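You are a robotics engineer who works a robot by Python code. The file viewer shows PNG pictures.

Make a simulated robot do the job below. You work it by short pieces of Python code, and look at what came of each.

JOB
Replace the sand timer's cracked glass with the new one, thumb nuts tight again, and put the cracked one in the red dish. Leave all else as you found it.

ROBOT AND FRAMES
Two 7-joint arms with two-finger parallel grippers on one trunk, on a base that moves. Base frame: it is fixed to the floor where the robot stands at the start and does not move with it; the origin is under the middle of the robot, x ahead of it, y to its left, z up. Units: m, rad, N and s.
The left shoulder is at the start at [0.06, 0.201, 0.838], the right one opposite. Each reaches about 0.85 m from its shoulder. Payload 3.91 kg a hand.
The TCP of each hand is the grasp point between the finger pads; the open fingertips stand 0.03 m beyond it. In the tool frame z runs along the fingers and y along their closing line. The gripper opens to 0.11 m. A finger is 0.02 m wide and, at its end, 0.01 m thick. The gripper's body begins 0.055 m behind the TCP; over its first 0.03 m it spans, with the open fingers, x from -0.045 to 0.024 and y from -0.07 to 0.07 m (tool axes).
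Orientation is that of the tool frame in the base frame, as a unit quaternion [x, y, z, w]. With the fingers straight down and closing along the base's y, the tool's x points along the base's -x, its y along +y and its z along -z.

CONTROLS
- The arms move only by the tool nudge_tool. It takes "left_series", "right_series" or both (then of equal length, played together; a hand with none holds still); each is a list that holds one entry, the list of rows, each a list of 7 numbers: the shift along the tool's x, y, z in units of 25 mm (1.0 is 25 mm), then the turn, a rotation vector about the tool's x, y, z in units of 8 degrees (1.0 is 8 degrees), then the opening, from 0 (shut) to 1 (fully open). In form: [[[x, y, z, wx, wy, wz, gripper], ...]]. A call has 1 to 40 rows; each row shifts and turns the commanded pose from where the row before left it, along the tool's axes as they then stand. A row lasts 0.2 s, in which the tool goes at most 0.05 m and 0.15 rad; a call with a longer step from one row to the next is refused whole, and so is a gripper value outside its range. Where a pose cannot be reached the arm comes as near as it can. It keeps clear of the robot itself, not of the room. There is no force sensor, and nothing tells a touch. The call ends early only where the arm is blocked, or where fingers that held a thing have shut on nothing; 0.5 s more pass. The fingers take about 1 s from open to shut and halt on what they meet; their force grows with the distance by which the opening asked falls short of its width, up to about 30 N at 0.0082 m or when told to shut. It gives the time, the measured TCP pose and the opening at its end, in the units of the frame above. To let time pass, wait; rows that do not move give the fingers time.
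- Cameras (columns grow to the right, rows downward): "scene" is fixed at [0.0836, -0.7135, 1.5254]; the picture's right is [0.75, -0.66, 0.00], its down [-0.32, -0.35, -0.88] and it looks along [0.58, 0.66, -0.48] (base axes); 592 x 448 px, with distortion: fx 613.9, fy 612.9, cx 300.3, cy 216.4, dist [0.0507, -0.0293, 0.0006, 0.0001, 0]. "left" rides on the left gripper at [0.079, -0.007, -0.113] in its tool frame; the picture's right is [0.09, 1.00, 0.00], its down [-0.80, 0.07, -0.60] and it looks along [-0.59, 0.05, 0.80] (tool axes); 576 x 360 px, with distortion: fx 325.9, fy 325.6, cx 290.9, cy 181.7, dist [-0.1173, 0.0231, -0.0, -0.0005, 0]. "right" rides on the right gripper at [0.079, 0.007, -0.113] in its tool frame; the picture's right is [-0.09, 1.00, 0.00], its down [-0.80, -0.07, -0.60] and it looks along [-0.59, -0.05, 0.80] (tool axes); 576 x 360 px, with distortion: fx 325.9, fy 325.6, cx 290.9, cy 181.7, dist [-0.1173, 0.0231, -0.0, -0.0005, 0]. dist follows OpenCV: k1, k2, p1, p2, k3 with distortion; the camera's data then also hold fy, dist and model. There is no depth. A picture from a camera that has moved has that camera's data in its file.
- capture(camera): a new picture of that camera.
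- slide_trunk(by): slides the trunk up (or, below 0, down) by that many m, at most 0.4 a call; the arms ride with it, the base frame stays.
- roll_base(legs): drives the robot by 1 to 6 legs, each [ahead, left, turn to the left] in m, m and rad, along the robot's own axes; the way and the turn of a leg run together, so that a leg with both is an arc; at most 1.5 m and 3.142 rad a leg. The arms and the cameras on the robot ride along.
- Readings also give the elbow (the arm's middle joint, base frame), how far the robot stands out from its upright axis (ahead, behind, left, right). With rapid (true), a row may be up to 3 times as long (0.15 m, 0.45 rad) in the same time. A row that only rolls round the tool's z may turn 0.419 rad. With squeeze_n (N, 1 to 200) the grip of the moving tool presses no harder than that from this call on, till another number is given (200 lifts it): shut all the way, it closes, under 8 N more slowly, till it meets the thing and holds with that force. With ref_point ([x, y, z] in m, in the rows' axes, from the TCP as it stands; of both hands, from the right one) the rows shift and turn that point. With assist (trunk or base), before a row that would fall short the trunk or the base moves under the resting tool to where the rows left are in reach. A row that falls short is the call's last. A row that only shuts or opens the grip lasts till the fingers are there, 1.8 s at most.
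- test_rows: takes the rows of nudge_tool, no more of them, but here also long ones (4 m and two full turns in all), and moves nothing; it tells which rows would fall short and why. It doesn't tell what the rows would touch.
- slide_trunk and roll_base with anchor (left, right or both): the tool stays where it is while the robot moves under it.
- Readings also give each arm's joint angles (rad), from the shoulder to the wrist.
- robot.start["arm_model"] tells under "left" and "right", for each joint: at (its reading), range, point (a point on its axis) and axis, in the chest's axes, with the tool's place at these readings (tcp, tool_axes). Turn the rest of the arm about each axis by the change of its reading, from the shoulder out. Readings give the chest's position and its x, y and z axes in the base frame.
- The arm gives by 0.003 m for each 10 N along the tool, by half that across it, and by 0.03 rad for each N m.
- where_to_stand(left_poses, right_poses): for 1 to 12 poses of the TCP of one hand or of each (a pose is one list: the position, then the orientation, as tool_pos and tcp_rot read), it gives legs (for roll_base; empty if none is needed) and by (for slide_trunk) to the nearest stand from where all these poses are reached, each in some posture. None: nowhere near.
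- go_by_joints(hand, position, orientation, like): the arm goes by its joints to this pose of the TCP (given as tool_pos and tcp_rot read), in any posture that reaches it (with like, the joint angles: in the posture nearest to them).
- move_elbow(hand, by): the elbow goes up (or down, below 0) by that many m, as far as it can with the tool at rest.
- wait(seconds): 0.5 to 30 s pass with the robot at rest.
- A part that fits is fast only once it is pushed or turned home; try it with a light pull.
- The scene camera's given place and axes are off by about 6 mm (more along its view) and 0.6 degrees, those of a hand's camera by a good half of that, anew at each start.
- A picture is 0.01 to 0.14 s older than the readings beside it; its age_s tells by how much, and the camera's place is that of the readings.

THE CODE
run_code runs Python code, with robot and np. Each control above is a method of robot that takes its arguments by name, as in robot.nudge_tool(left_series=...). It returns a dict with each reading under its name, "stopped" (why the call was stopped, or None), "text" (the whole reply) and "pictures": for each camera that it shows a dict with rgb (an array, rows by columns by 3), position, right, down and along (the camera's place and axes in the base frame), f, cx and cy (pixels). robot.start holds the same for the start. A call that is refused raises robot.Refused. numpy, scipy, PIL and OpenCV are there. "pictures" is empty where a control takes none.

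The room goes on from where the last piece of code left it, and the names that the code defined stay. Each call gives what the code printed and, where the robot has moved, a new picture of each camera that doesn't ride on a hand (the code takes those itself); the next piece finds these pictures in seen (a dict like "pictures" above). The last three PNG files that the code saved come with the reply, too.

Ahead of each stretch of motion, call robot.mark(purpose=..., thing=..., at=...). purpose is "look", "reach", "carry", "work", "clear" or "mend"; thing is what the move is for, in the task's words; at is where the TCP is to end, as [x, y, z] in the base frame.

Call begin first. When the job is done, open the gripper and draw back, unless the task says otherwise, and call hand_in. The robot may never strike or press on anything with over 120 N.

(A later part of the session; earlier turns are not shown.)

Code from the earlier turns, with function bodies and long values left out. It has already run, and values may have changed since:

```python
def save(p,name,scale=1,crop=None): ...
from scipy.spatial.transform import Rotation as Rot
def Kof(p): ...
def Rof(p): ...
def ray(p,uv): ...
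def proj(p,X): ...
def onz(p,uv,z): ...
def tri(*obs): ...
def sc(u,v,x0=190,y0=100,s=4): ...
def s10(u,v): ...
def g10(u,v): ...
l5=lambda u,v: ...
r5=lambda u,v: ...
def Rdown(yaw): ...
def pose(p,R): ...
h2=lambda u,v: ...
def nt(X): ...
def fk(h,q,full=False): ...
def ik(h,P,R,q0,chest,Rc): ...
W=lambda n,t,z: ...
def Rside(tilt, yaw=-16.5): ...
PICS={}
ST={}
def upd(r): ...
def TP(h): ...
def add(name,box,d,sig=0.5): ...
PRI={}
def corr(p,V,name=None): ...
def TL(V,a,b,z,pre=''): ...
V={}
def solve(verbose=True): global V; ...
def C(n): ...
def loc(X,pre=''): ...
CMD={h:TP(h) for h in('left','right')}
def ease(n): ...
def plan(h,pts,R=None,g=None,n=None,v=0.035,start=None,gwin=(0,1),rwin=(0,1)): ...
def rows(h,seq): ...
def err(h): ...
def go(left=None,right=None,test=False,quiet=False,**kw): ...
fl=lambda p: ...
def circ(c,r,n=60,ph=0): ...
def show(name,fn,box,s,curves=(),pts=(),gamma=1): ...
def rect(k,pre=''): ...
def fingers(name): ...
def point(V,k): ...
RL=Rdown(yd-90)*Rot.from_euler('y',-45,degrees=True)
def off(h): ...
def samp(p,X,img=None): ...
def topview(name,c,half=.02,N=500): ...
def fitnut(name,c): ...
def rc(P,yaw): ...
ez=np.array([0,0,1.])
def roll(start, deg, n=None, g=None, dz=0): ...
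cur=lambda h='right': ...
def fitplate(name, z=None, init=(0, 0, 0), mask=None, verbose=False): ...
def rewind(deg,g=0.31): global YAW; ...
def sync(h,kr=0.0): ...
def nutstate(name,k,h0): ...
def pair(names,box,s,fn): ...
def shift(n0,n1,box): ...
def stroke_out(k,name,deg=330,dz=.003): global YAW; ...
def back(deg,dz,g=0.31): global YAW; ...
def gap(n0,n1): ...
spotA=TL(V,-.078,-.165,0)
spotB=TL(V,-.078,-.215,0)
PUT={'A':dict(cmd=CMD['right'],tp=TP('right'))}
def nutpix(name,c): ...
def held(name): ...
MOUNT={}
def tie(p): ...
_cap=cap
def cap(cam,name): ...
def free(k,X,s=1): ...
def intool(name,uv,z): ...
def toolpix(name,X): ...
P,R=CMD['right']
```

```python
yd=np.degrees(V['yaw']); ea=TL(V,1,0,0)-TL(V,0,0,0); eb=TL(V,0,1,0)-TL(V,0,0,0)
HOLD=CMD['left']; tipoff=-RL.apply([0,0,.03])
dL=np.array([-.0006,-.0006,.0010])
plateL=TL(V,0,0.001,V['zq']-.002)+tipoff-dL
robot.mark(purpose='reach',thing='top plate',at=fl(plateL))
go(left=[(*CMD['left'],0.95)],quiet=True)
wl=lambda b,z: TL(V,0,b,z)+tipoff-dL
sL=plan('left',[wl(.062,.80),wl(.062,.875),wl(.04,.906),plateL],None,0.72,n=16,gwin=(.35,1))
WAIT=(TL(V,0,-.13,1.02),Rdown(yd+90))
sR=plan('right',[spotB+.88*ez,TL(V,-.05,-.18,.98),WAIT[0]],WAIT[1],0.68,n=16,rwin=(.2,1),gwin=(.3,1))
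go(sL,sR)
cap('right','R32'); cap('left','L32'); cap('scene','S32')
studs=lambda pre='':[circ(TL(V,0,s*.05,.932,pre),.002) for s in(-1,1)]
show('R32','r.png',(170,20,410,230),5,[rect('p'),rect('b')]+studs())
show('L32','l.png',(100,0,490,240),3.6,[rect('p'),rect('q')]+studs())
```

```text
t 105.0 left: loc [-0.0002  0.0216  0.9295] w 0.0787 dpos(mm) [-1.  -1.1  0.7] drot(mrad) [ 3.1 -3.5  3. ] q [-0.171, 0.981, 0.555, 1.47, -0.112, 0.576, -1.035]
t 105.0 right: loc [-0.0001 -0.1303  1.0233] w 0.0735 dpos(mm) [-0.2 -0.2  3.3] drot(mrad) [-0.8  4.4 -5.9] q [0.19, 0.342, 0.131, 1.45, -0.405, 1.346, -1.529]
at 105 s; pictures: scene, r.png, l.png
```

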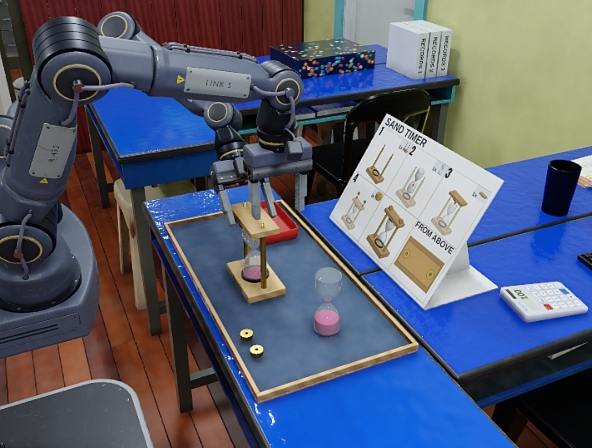

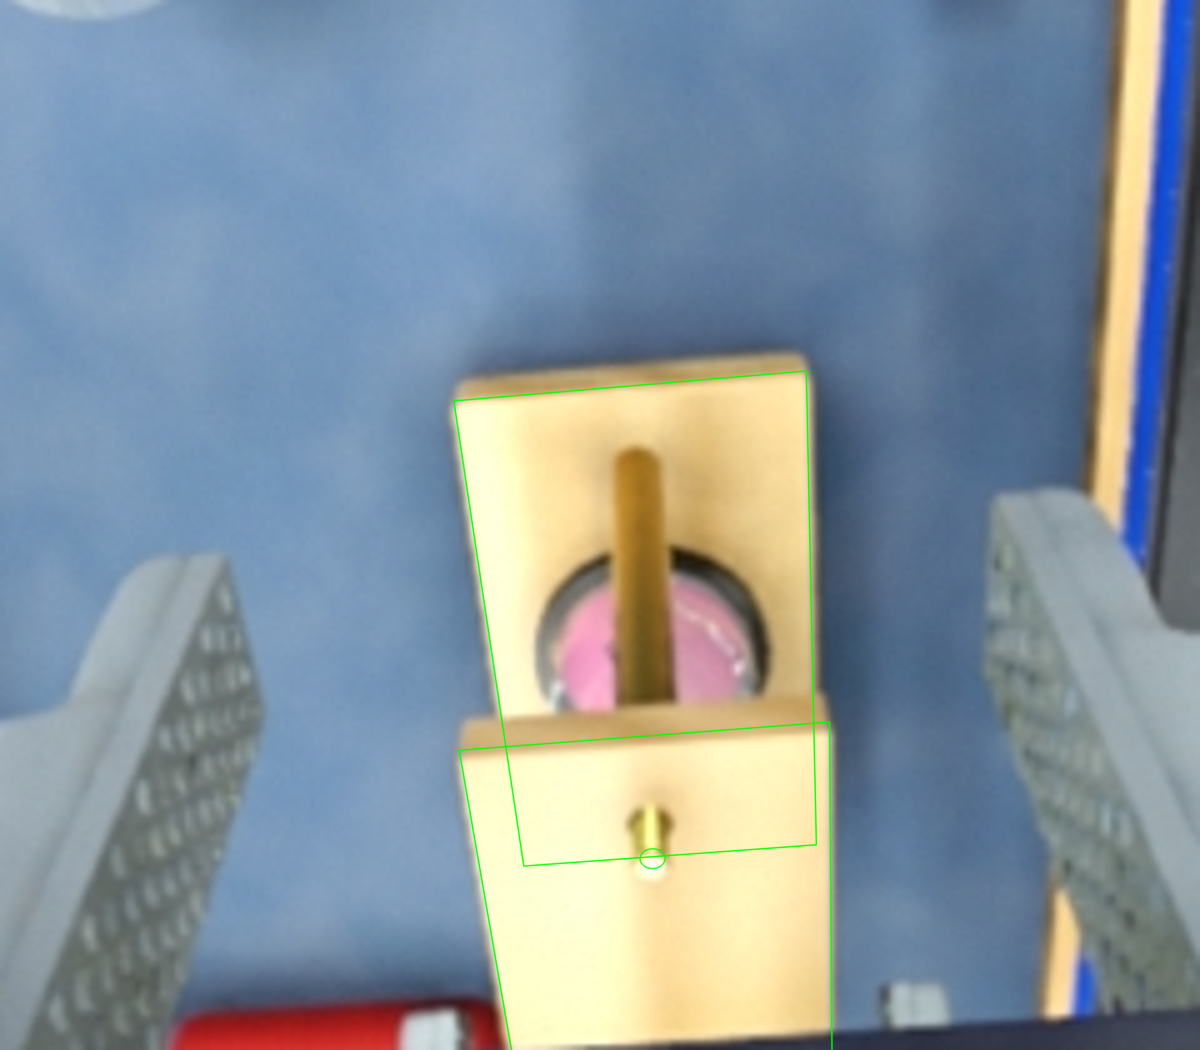

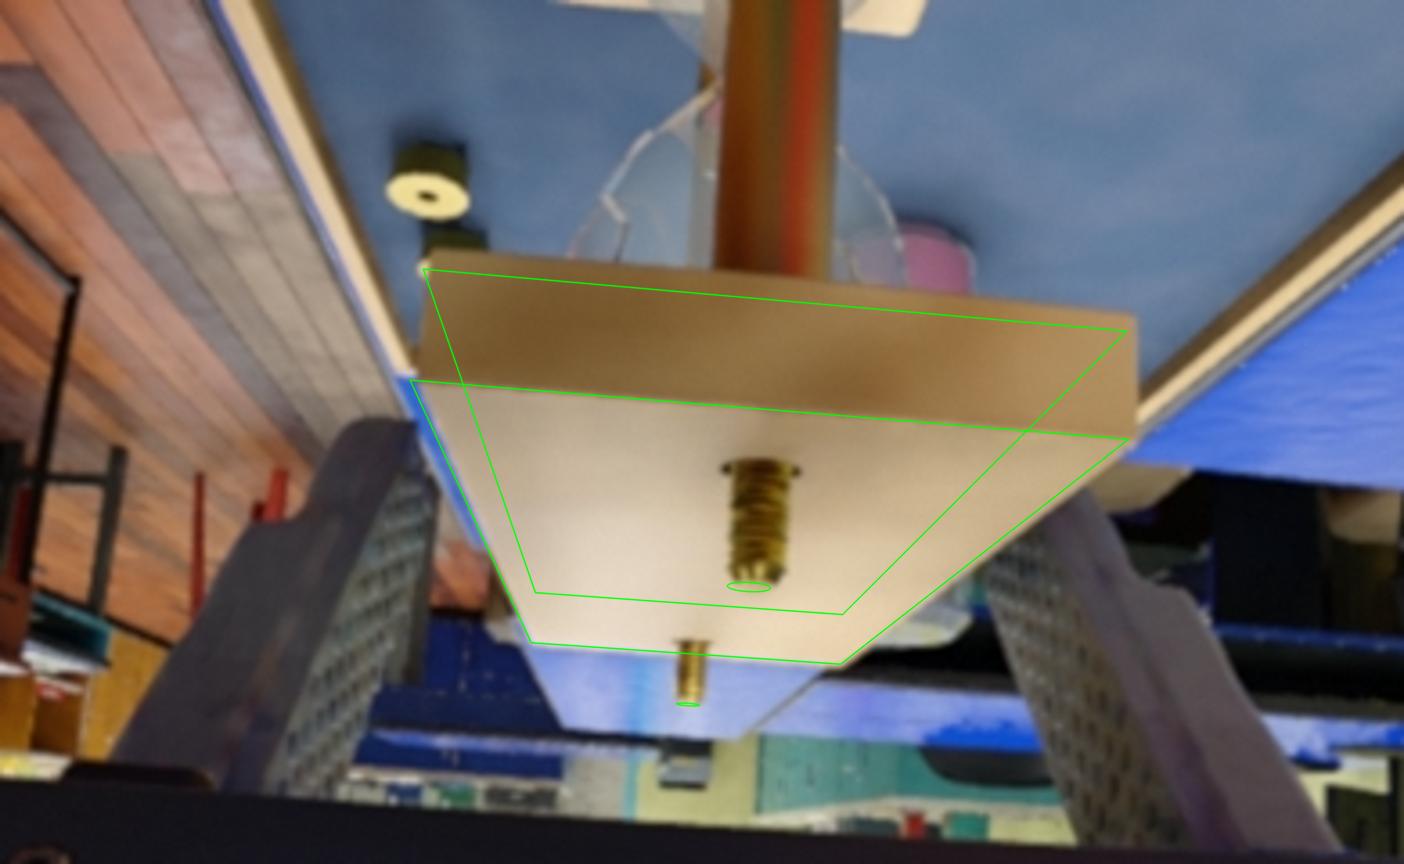

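```python
P,R=CMD['left']; P=P+.0007*ea
go(left=[(P,R,0.62),(P,R,0.0)])
cap('right','R33'); cap('left','L33'); cap('scene','S33'); SEAT=dict(cmd=CMD['left'],tp=TP('left'))
robot.mark(purpose='carry',thing='top plate',at=fl(P+.018*ez))
go(left=[(P+z*ez,R,0) for z in(.002,.006,.011,.015,.018)])
cap('right','R34'); cap('left','L34'); cap('scene','S34')
print('base',shift('S32','S33',(242,286,292,308)),shift('S32','S34',(242,286,292,308)),shift('R32','R33',(250,80,345,115)),shift('R32','R34',(250,80,345,115)))
pair(['R33','R34'],(240,80,360,230),6,'r.png'); pair(['L33','L34'],(190,0,440,220),2.9,'l.png'); pair(['S33','S34'],(215,170,305,310),7,'s.png')
```

```text
t 106.5 left: loc [0.0002 0.0222 0.9297] w 0.0596 dpos(mm) [-1.2 -0.4  0.9] drot(mrad) [-0.8  0.5  0.2] q [-0.164, 0.984, 0.56, 1.468, -0.11, 0.576, -1.04]
t 107.9 left: loc [-0.0007  0.0211  0.9487] w 0.0596 dpos(mm) [-2.3 -1.2  1.9] drot(mrad) [-2.3 -0.6  0.8] q [-0.175, 0.955, 0.567, 1.456, -0.103, 0.609, -1.023]
base (array([-0.01,  0.  ]), 0.999) (array([-0.01, -0.01]), 0.999) (array([0.01, 0.17]), 0.997) (array([0.01, 0.14]), 0.998)
at 108 s; pictures: scene, r.png, l.png, s.png
```

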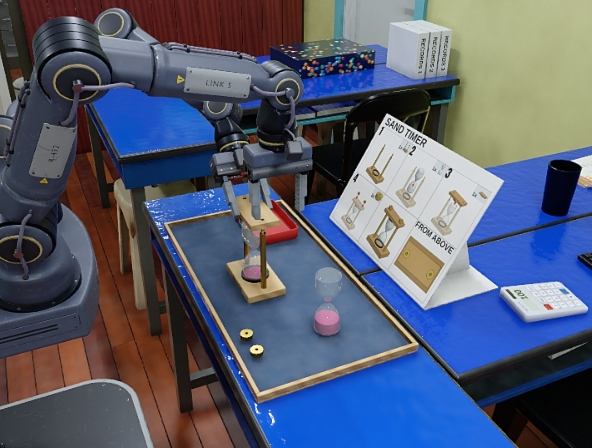

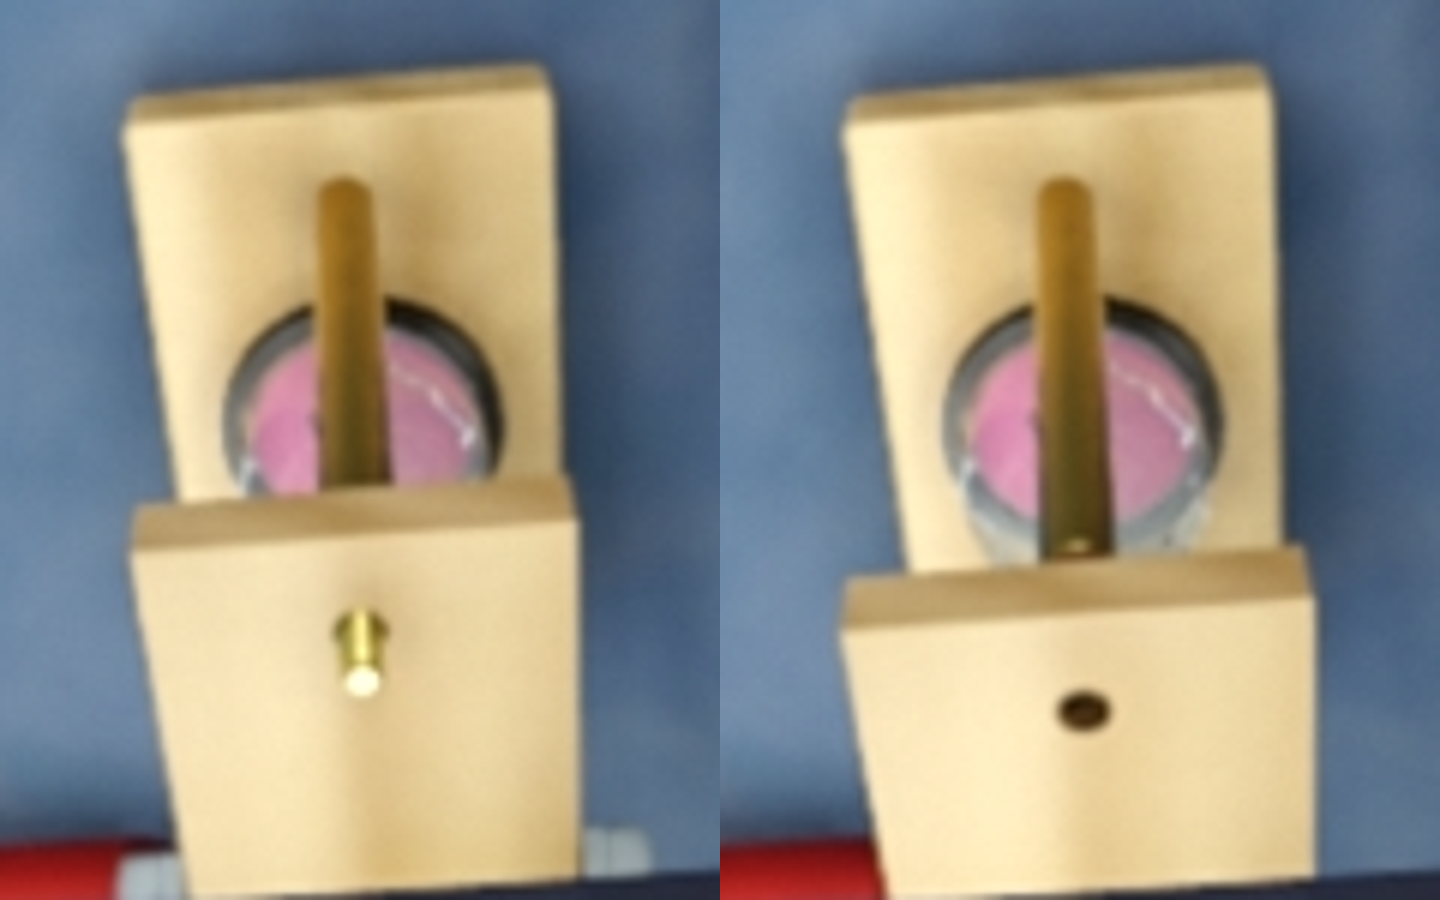

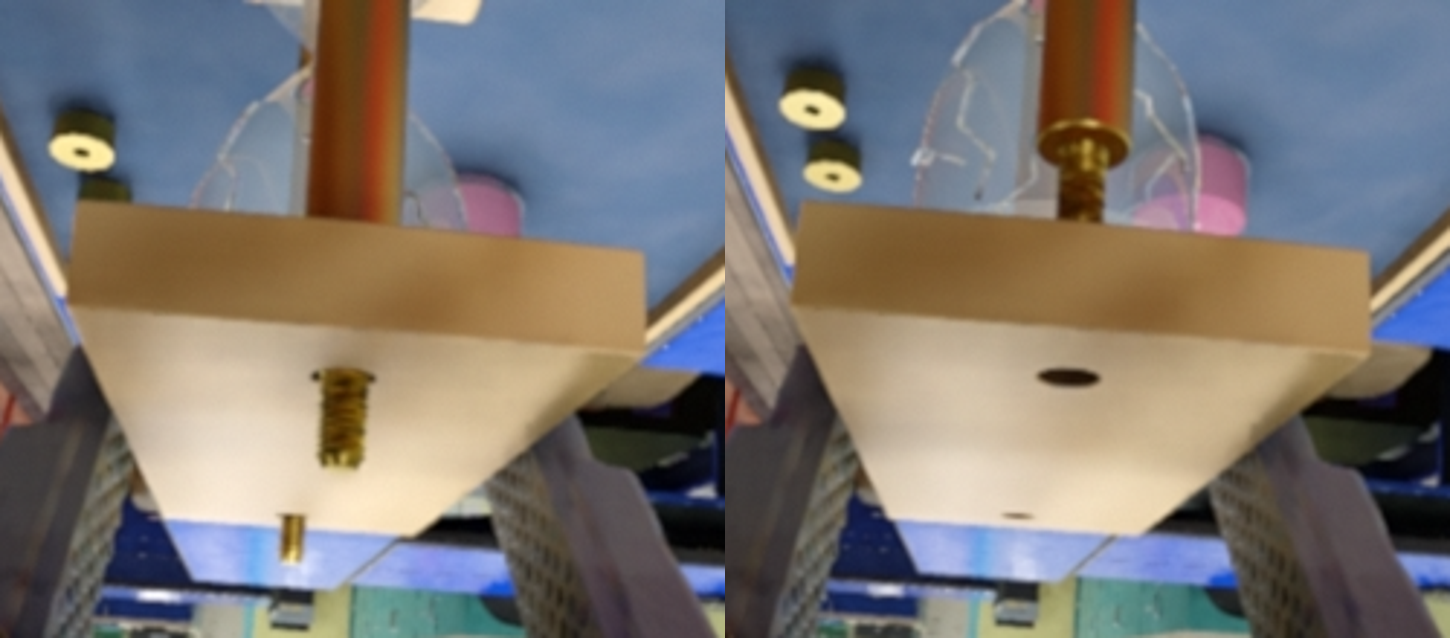

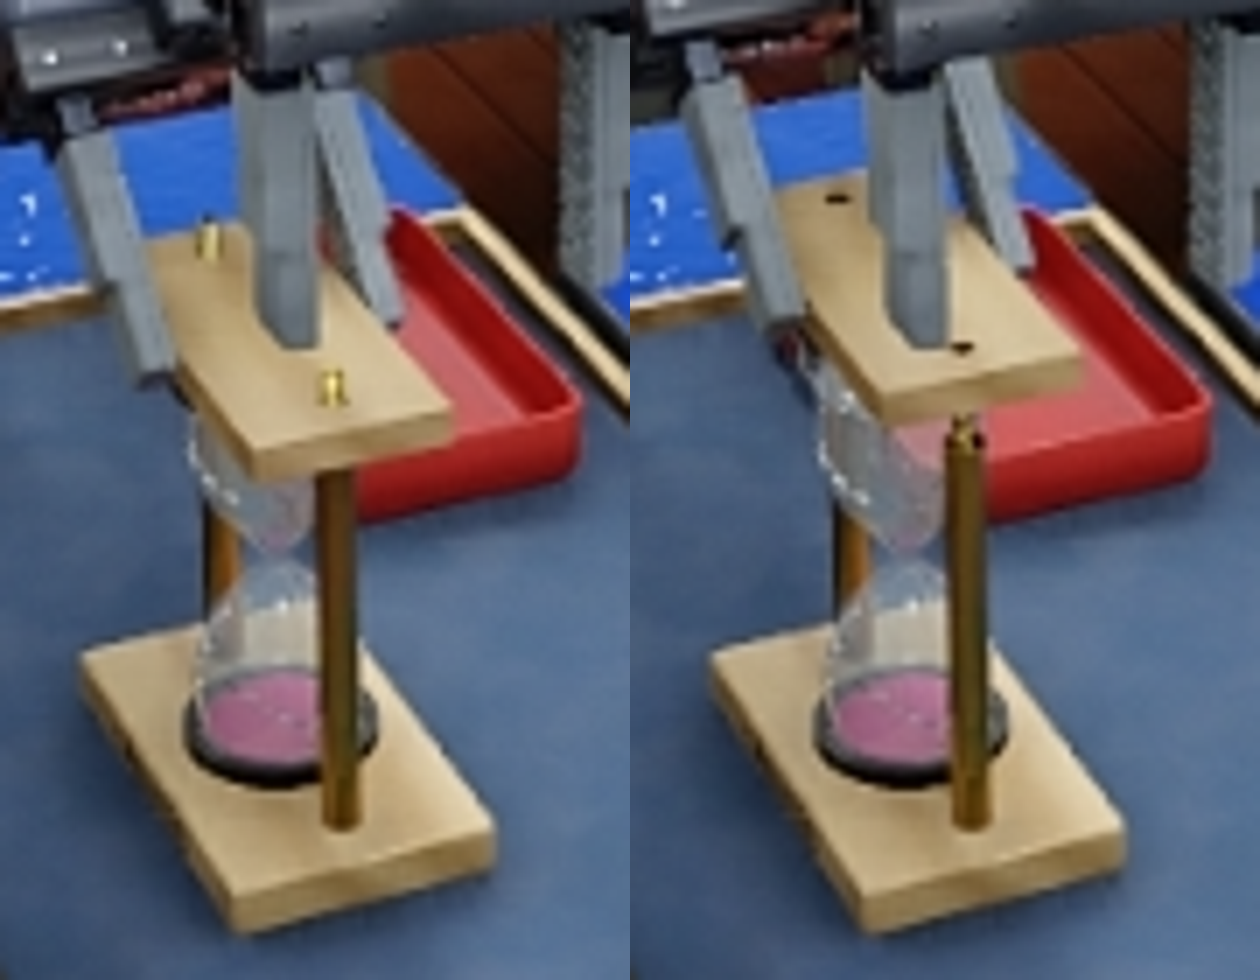

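```python
UP18=dict(cmd=CMD['left'],tp=TP('left'))
P,R=CMD['left']; PARK=wl(.33,.965)-.07*ea
robot.mark(purpose='carry',thing='top plate',at=fl(PARK))
sL=[(P+z*ez,R,0) for z in(.005,.014,.028)]
sL+=plan('left',[P+.04*ez+.05*eb,PARK],None,0,n=11,start=sL[-1])
sR=[cur()]*6+plan('right',[TL(V,0,-.04,1.0),TL(V,0,0,.965)],None,0.68,n=8)
go(sL,sR)
cap('right','R35'); cap('scene','S35'); cap('left','L35')
cs=[rect('b'),circ(TL(V,0,0,.905),.025),circ(TL(V,0,0,.783),.029)]+studs()
show('R35','r.png',(200,10,390,200),6,cs)
show('S35','s.png',(215,185,355,345),7,cs+[circ(point(V,'gtop'),.025),circ([V['gx'],V['gy'],.758],.025)])
```

```text
t 111.5 left: loc [-0.0709  0.3515  0.9863] w 0.0596 dpos(mm) [-1.4 -0.1  1.1] drot(mrad) [-5.3  0.4  2.1] q [0.808, 0.396, 0.822, 1.859, 0.18, 1.037, -1.698]
t 111.5 right: loc [-0.0016  0.0006  0.9697] w 0.0735 dpos(mm) [-1.3  1.1  4.7] drot(mrad) [-0.8  4.4 -3.1] q [-0.023, 0.461, 0.178, 1.613, -0.459, 1.185, -1.168]
at 112 s; pictures: scene, r.png, s.png
```

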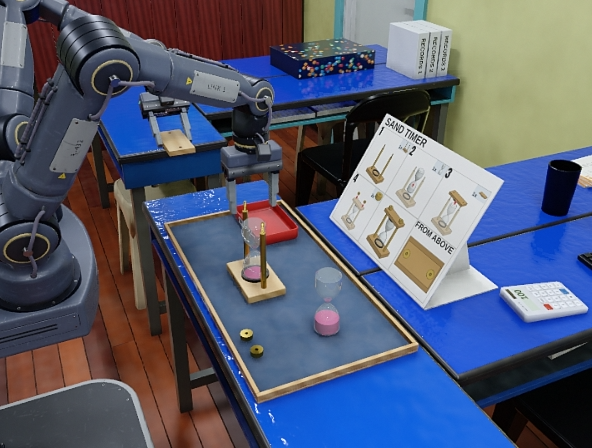

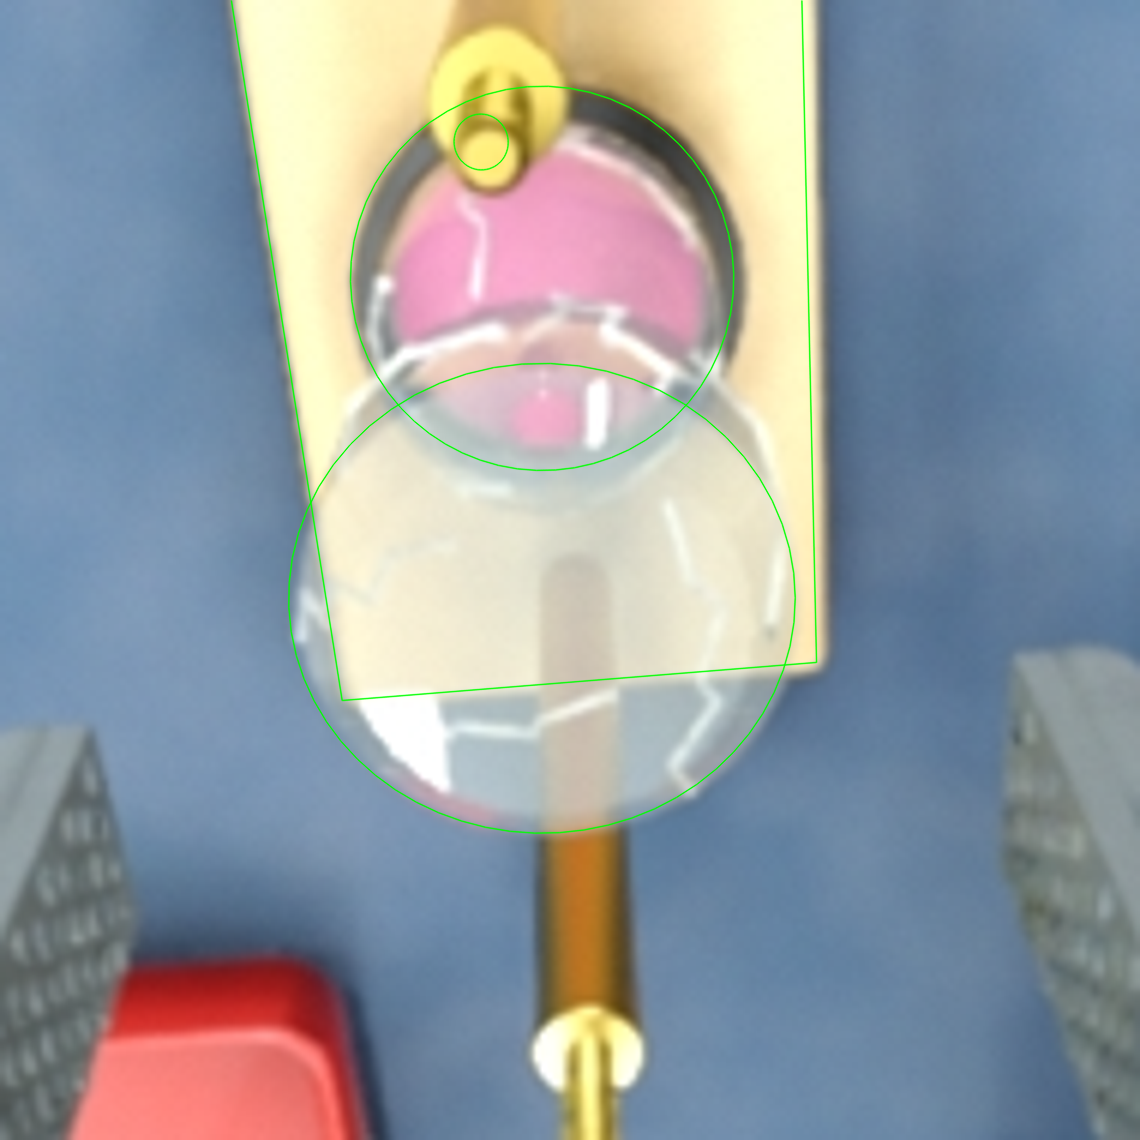

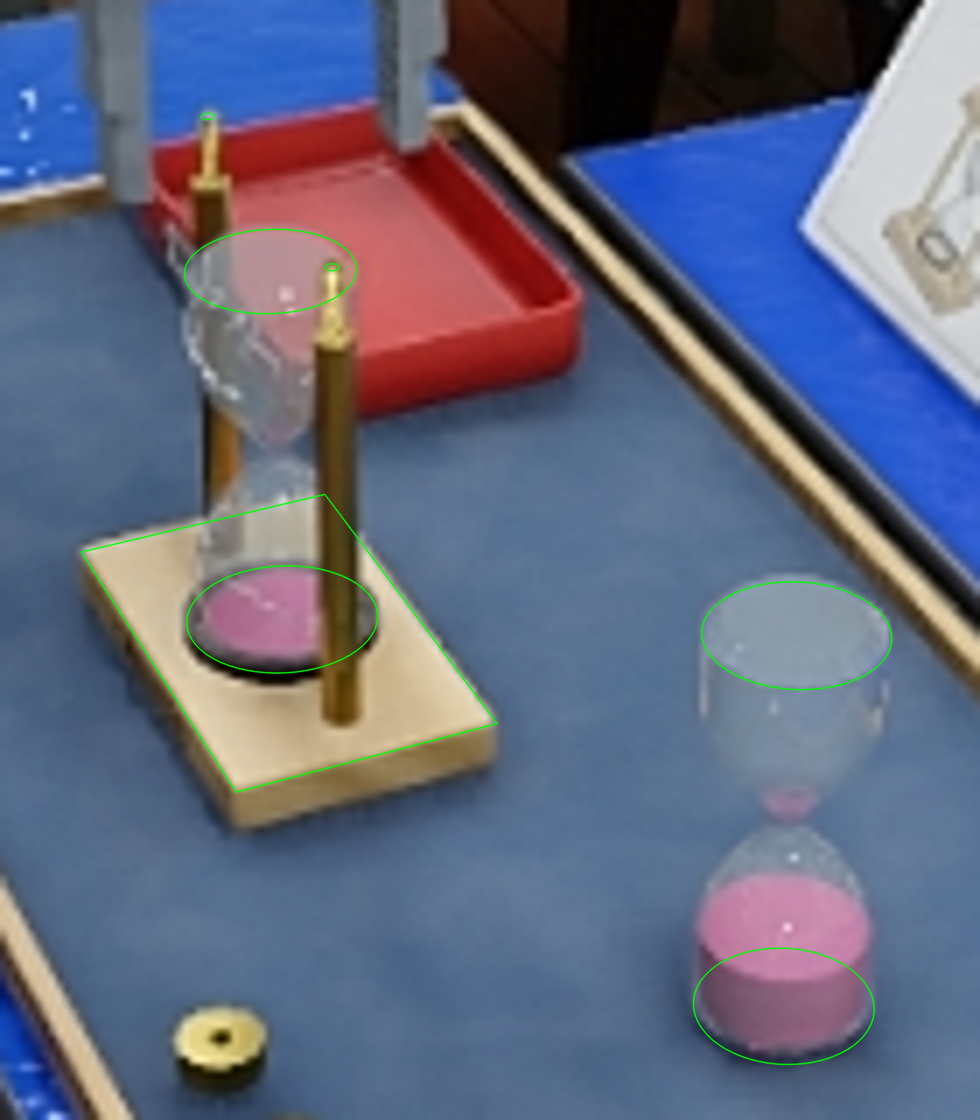

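```python
x=intool('R35',sc(545,602,200,10,6),PICS['R35']['R'][0][2]-.904); print(x,loc(PICS['R35']['R'][0]))
P,R=CMD['right']; d=PICS['R35']['R'][1].apply(x)*[1,1,0]; print(d)
P=P+d; P[2]=.9072
robot.mark(purpose='reach',thing='cracked glass',at=fl(P))
go(right=plan('right',P,None,0.56,n=5))
cap('right','R36')
Pt,Rt=PICS['R36']['R']; ax=lambda z: Pt+Rt.apply([0,0,Pt[2]-z])
show('R36','r.png',(200,0,390,220),5,[circ(ax(.904),.0245),circ(ax(.783),.029)])
```

```text
[ 0.0014 -0.0009  0.0653] [-0.001   0.0008  0.9693]
[ 0.0002 -0.0017 -0.    ]
t 113.1 right: loc [-0.0008 -0.001   0.9107] w 0.0604 dpos(mm) [-1.2  1.   3.5] drot(mrad) [-4.   2.  -3.1] q [0.005, 0.539, 0.148, 1.689, -0.504, 1.025, -1.14]
at 113 s; pictures: scene, r.png
```

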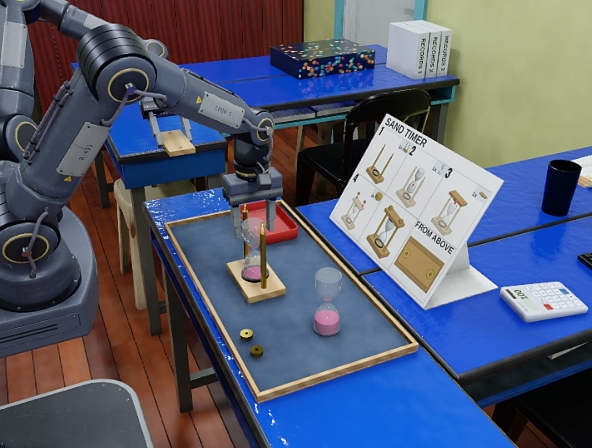

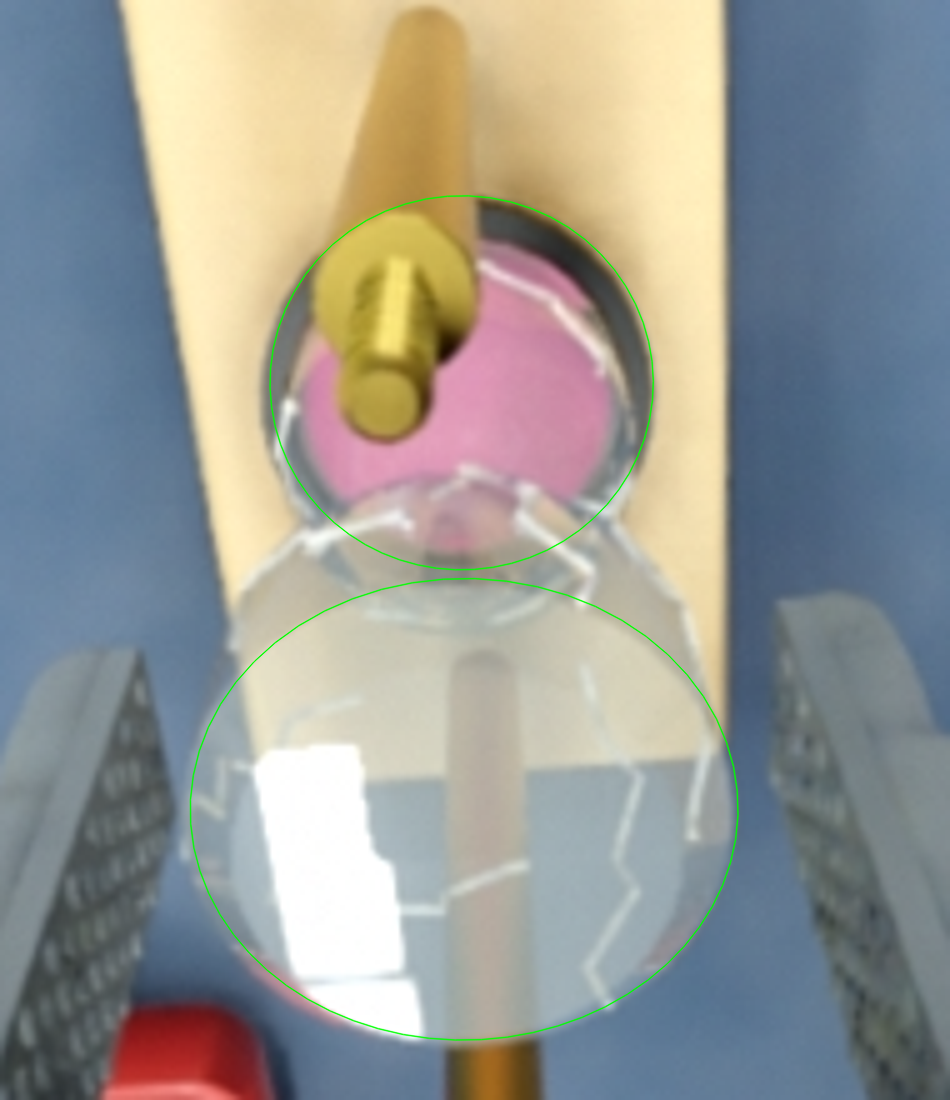

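```python
P,R=CMD['right']; P=P+.0004*ea
go(right=[(P,R,0.5),(P,R,0.0)],squeeze_n=8)
cap('right','R37'); cap('scene','S37'); GSEAT=dict(cmd=CMD['right'],tp=TP('right'))
robot.mark(purpose='carry',thing='cracked glass',at=fl(P+.012*ez))
go(right=[(P+z*ez,R,0) for z in(.002,.006,.012)])
cap('right','R38'); cap('scene','S38')
print('base',shift('S32','S37',(242,286,292,308)),shift('S32','S38',(242,286,292,308)))
pair(['R37','R38'],(200,0,390,220),3.8,'r.png'); pair(['S37','S38'],(215,185,305,310),7,'s.png')
```

```text
t 114.5 right: loc [ 0.0003 -0.0003  0.9106] w 0.0493 dpos(mm) [-0.4  1.5  3.4] drot(mrad) [ 3.2  2.4 -3.1] q [0.009, 0.541, 0.15, 1.686, -0.501, 1.026, -1.145]
t 115.5 right: loc [ 0.     -0.0015  0.9233] w 0.0491 dpos(mm) [-1.   0.4  4.1] drot(mrad) [ 3.2  2.4 -3.1] q [0.003, 0.522, 0.155, 1.672, -0.49, 1.058, -1.152]
base (array([-0.05, -0.21]), 0.98) (array([-0.05, -0.23]), 0.981)
at 116 s; pictures: scene, r.png, s.png
```

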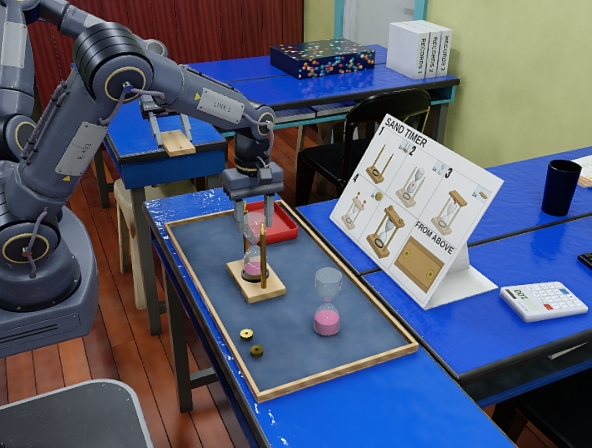

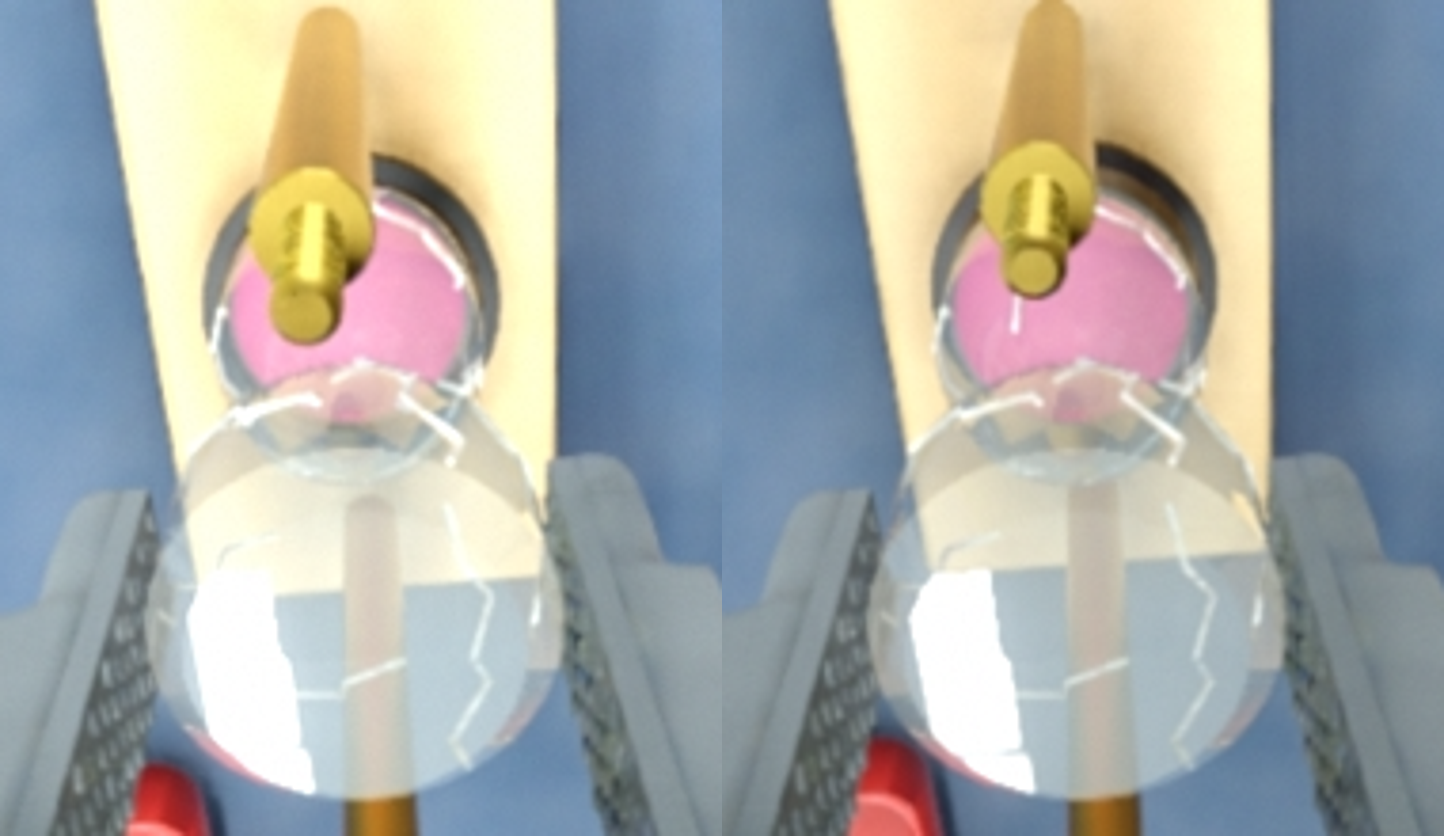

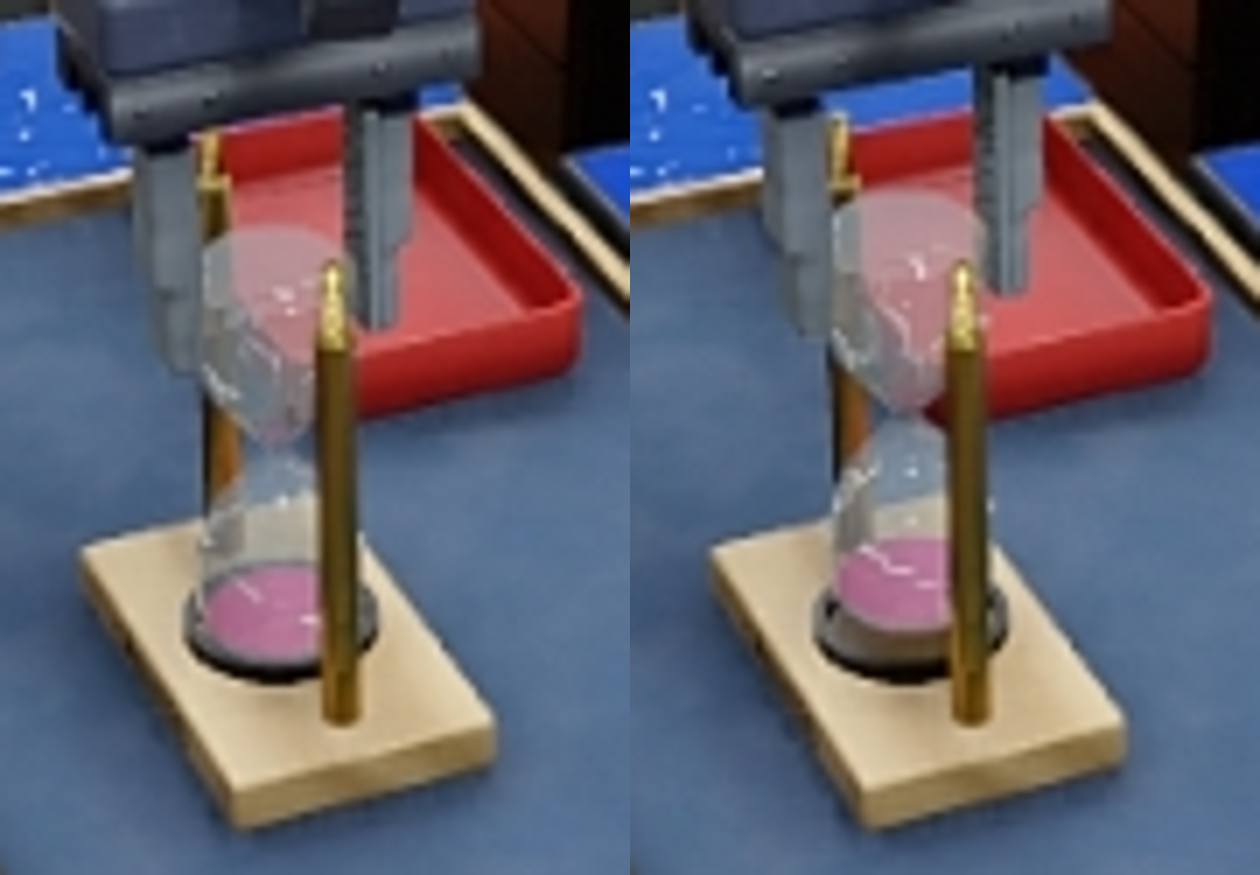

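```python
print('rim',[ (loc(x),e) for x,e in [tri((C('S35'),sc(580,293,215,185,7)),(C('R2'),h2(582,285)))]])
print('floor',[ (loc(x),e) for x,e in [tri((C('S35'),sc(385,160,215,185,7)),(C('R2'),h2(757,262)))]])
dish=TL(V,.108,.205,0)
robot.mark(purpose='carry',thing='cracked glass',at=fl(dish+.894*ez))
s=plan('right',[TL(V,.025,-.001,.938),TL(V,.08,.035,.944),TL(V,.105,.13,.944),TL(V,.108,.195,.93),dish+.899*ez],None,0,n=15)
r=go(right=s,test=True); assert 'every row' in r['text']
go(right=s)
cap('right','R39'); cap('scene','S39')
Pt,Rt=PICS['R39']['R']; ax=lambda z: Pt+Rt.apply([0,0,Pt[2]-z])
show('R39','r.png',(150,0,440,230),4,[circ(ax(.76),.0245)]); save(PICS['S39'],'s.png',8,(220,140,330,260))
```

```text
rim [(array([0.1621, 0.1345, 0.7892]), [array([ 0.2, -0.1]), array([ 0. , -0.2])])]
floor [(array([0.1575, 0.2935, 0.7664]), [array([ 1.2, -0.7]), array([ 0.1, -2. ])])]
every row is in reach
t 119.7 right: loc [0.1079 0.2059 0.903 ] w 0.0491 dpos(mm) [0.2 0.9 4. ] drot(mrad) [ 0.4  2.8 -3.1] q [-0.34, 1.079, 0.169, 0.955, -0.483, 1.306, -0.948]
at 120 s; pictures: scene, r.png, s.png
```

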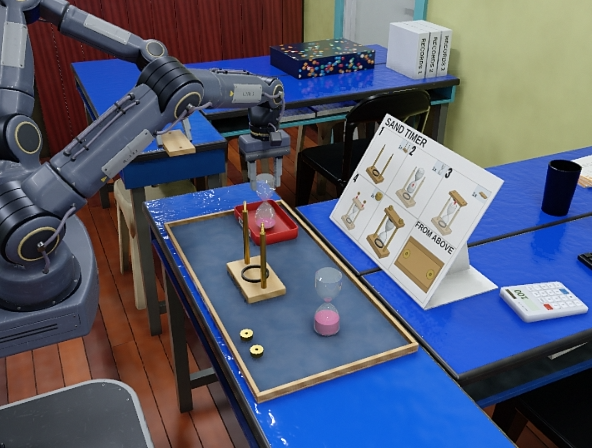

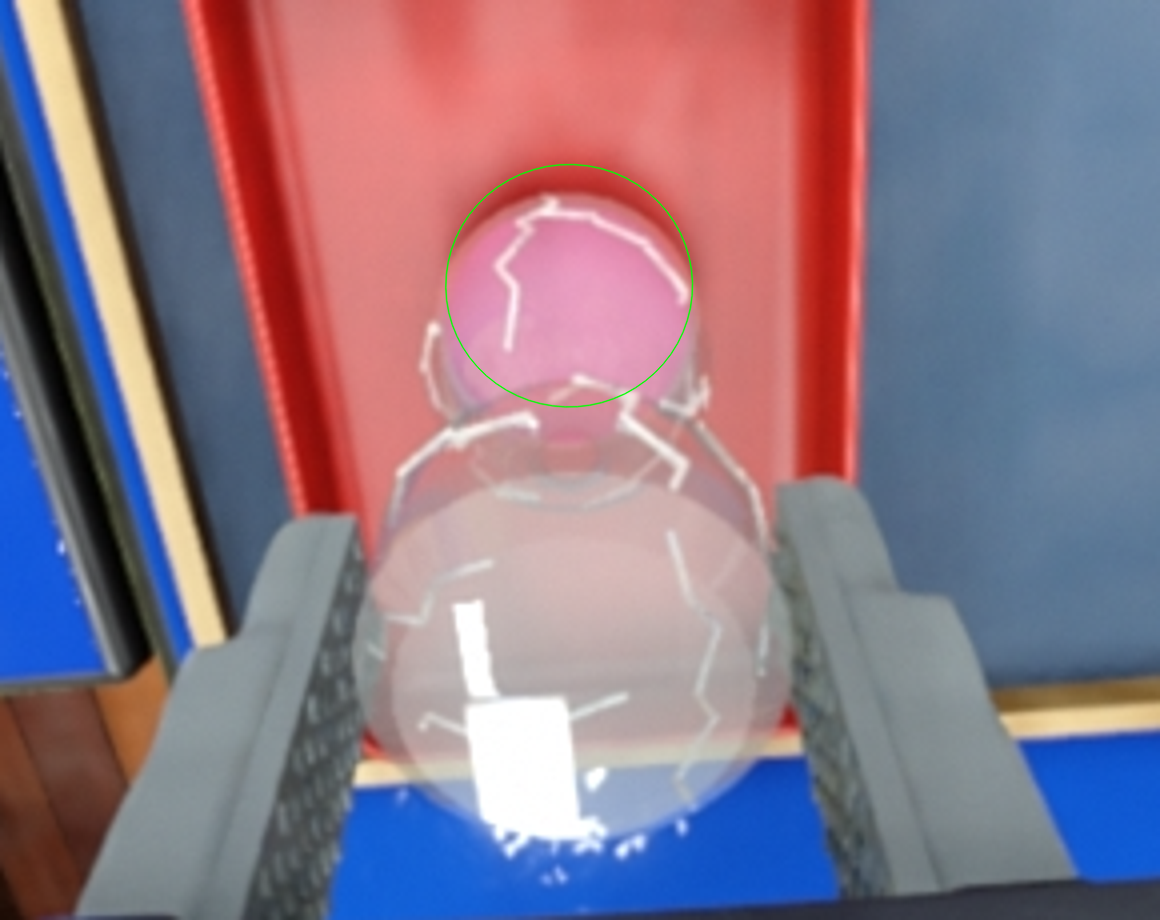

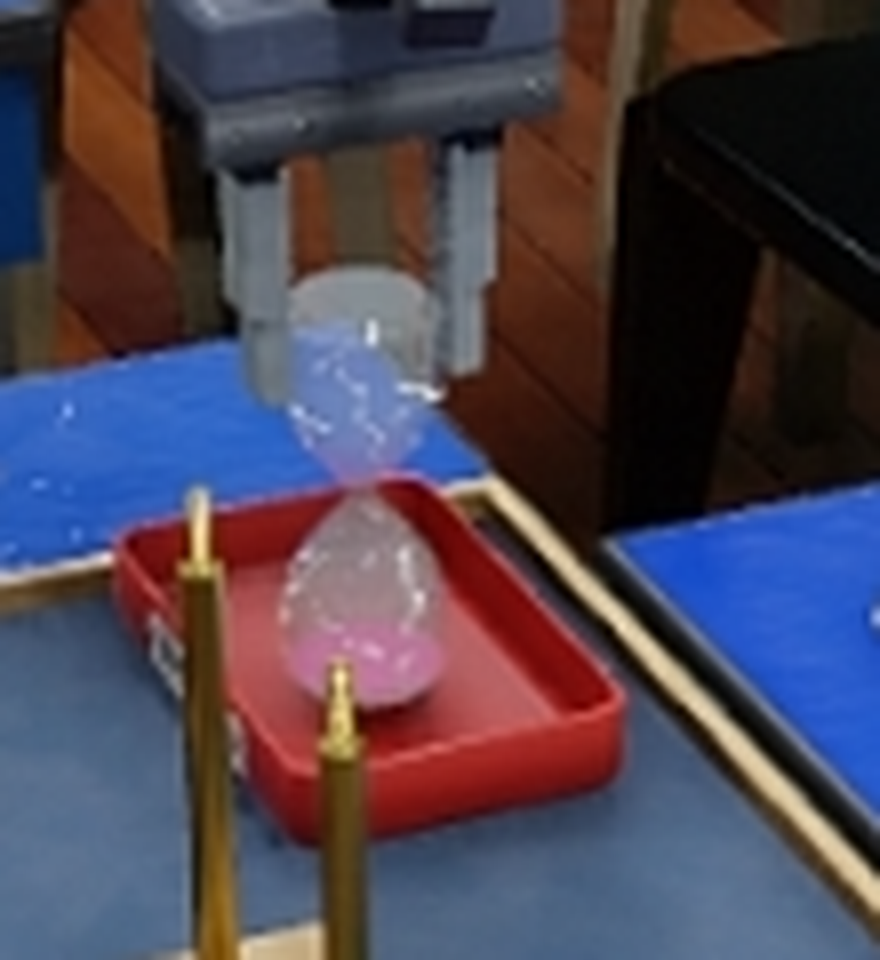

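```python
def zfk(h='right'):
    p,r=fk(h,np.array(ST[h+'_joint angles'])); return np.array(ST['chest position'])+np.array(ST['chest axes']).T@p
def state(name,h='right'):
    p=cap(h,name); K=h[0].upper(); d=np.array([p['raw'][0][0],p['raw'][1][0],zfk(h)])-CMD[h][0]
    print(name,'z over aim (reading, camera, joints) mm',(d[:,2]*1000).round(1)); return d[:,2].mean()
z0=state('R39')
P,R=CMD['right']
go(right=[(P-z*ez,R,0) for z in(.003,.0055,.007)])
z1=state('R40'); print(shift('R39','R40',(268,48,318,90)))
cap('scene','S40'); print(shift('S39','S40',(246,150,290,175)))
pair(['R39','R40'],(200,0,390,220),3.8,'r.png'); pair(['S39','S40'],(230,165,305,250),9,'s.png')
```

```text
R39 z over aim (reading, camera, joints) mm [4.  2.7 5. ]
t 120.5 right: loc [0.1077 0.2044 0.8943] w 0.0491 dpos(mm) [-0.4 -0.5  2.3] drot(mrad) [ 0.4  2.8 -3.1] q [-0.335, 1.086, 0.168, 0.963, -0.485, 1.29, -0.946]
R40 z over aim (reading, camera, joints) mm [2.3 3.8 5.1]
(array([0.03, 0.25]), 0.969)
(array([0.4 , 2.97]), 0.954)
at 121 s; pictures: scene, r.png, s.png
```

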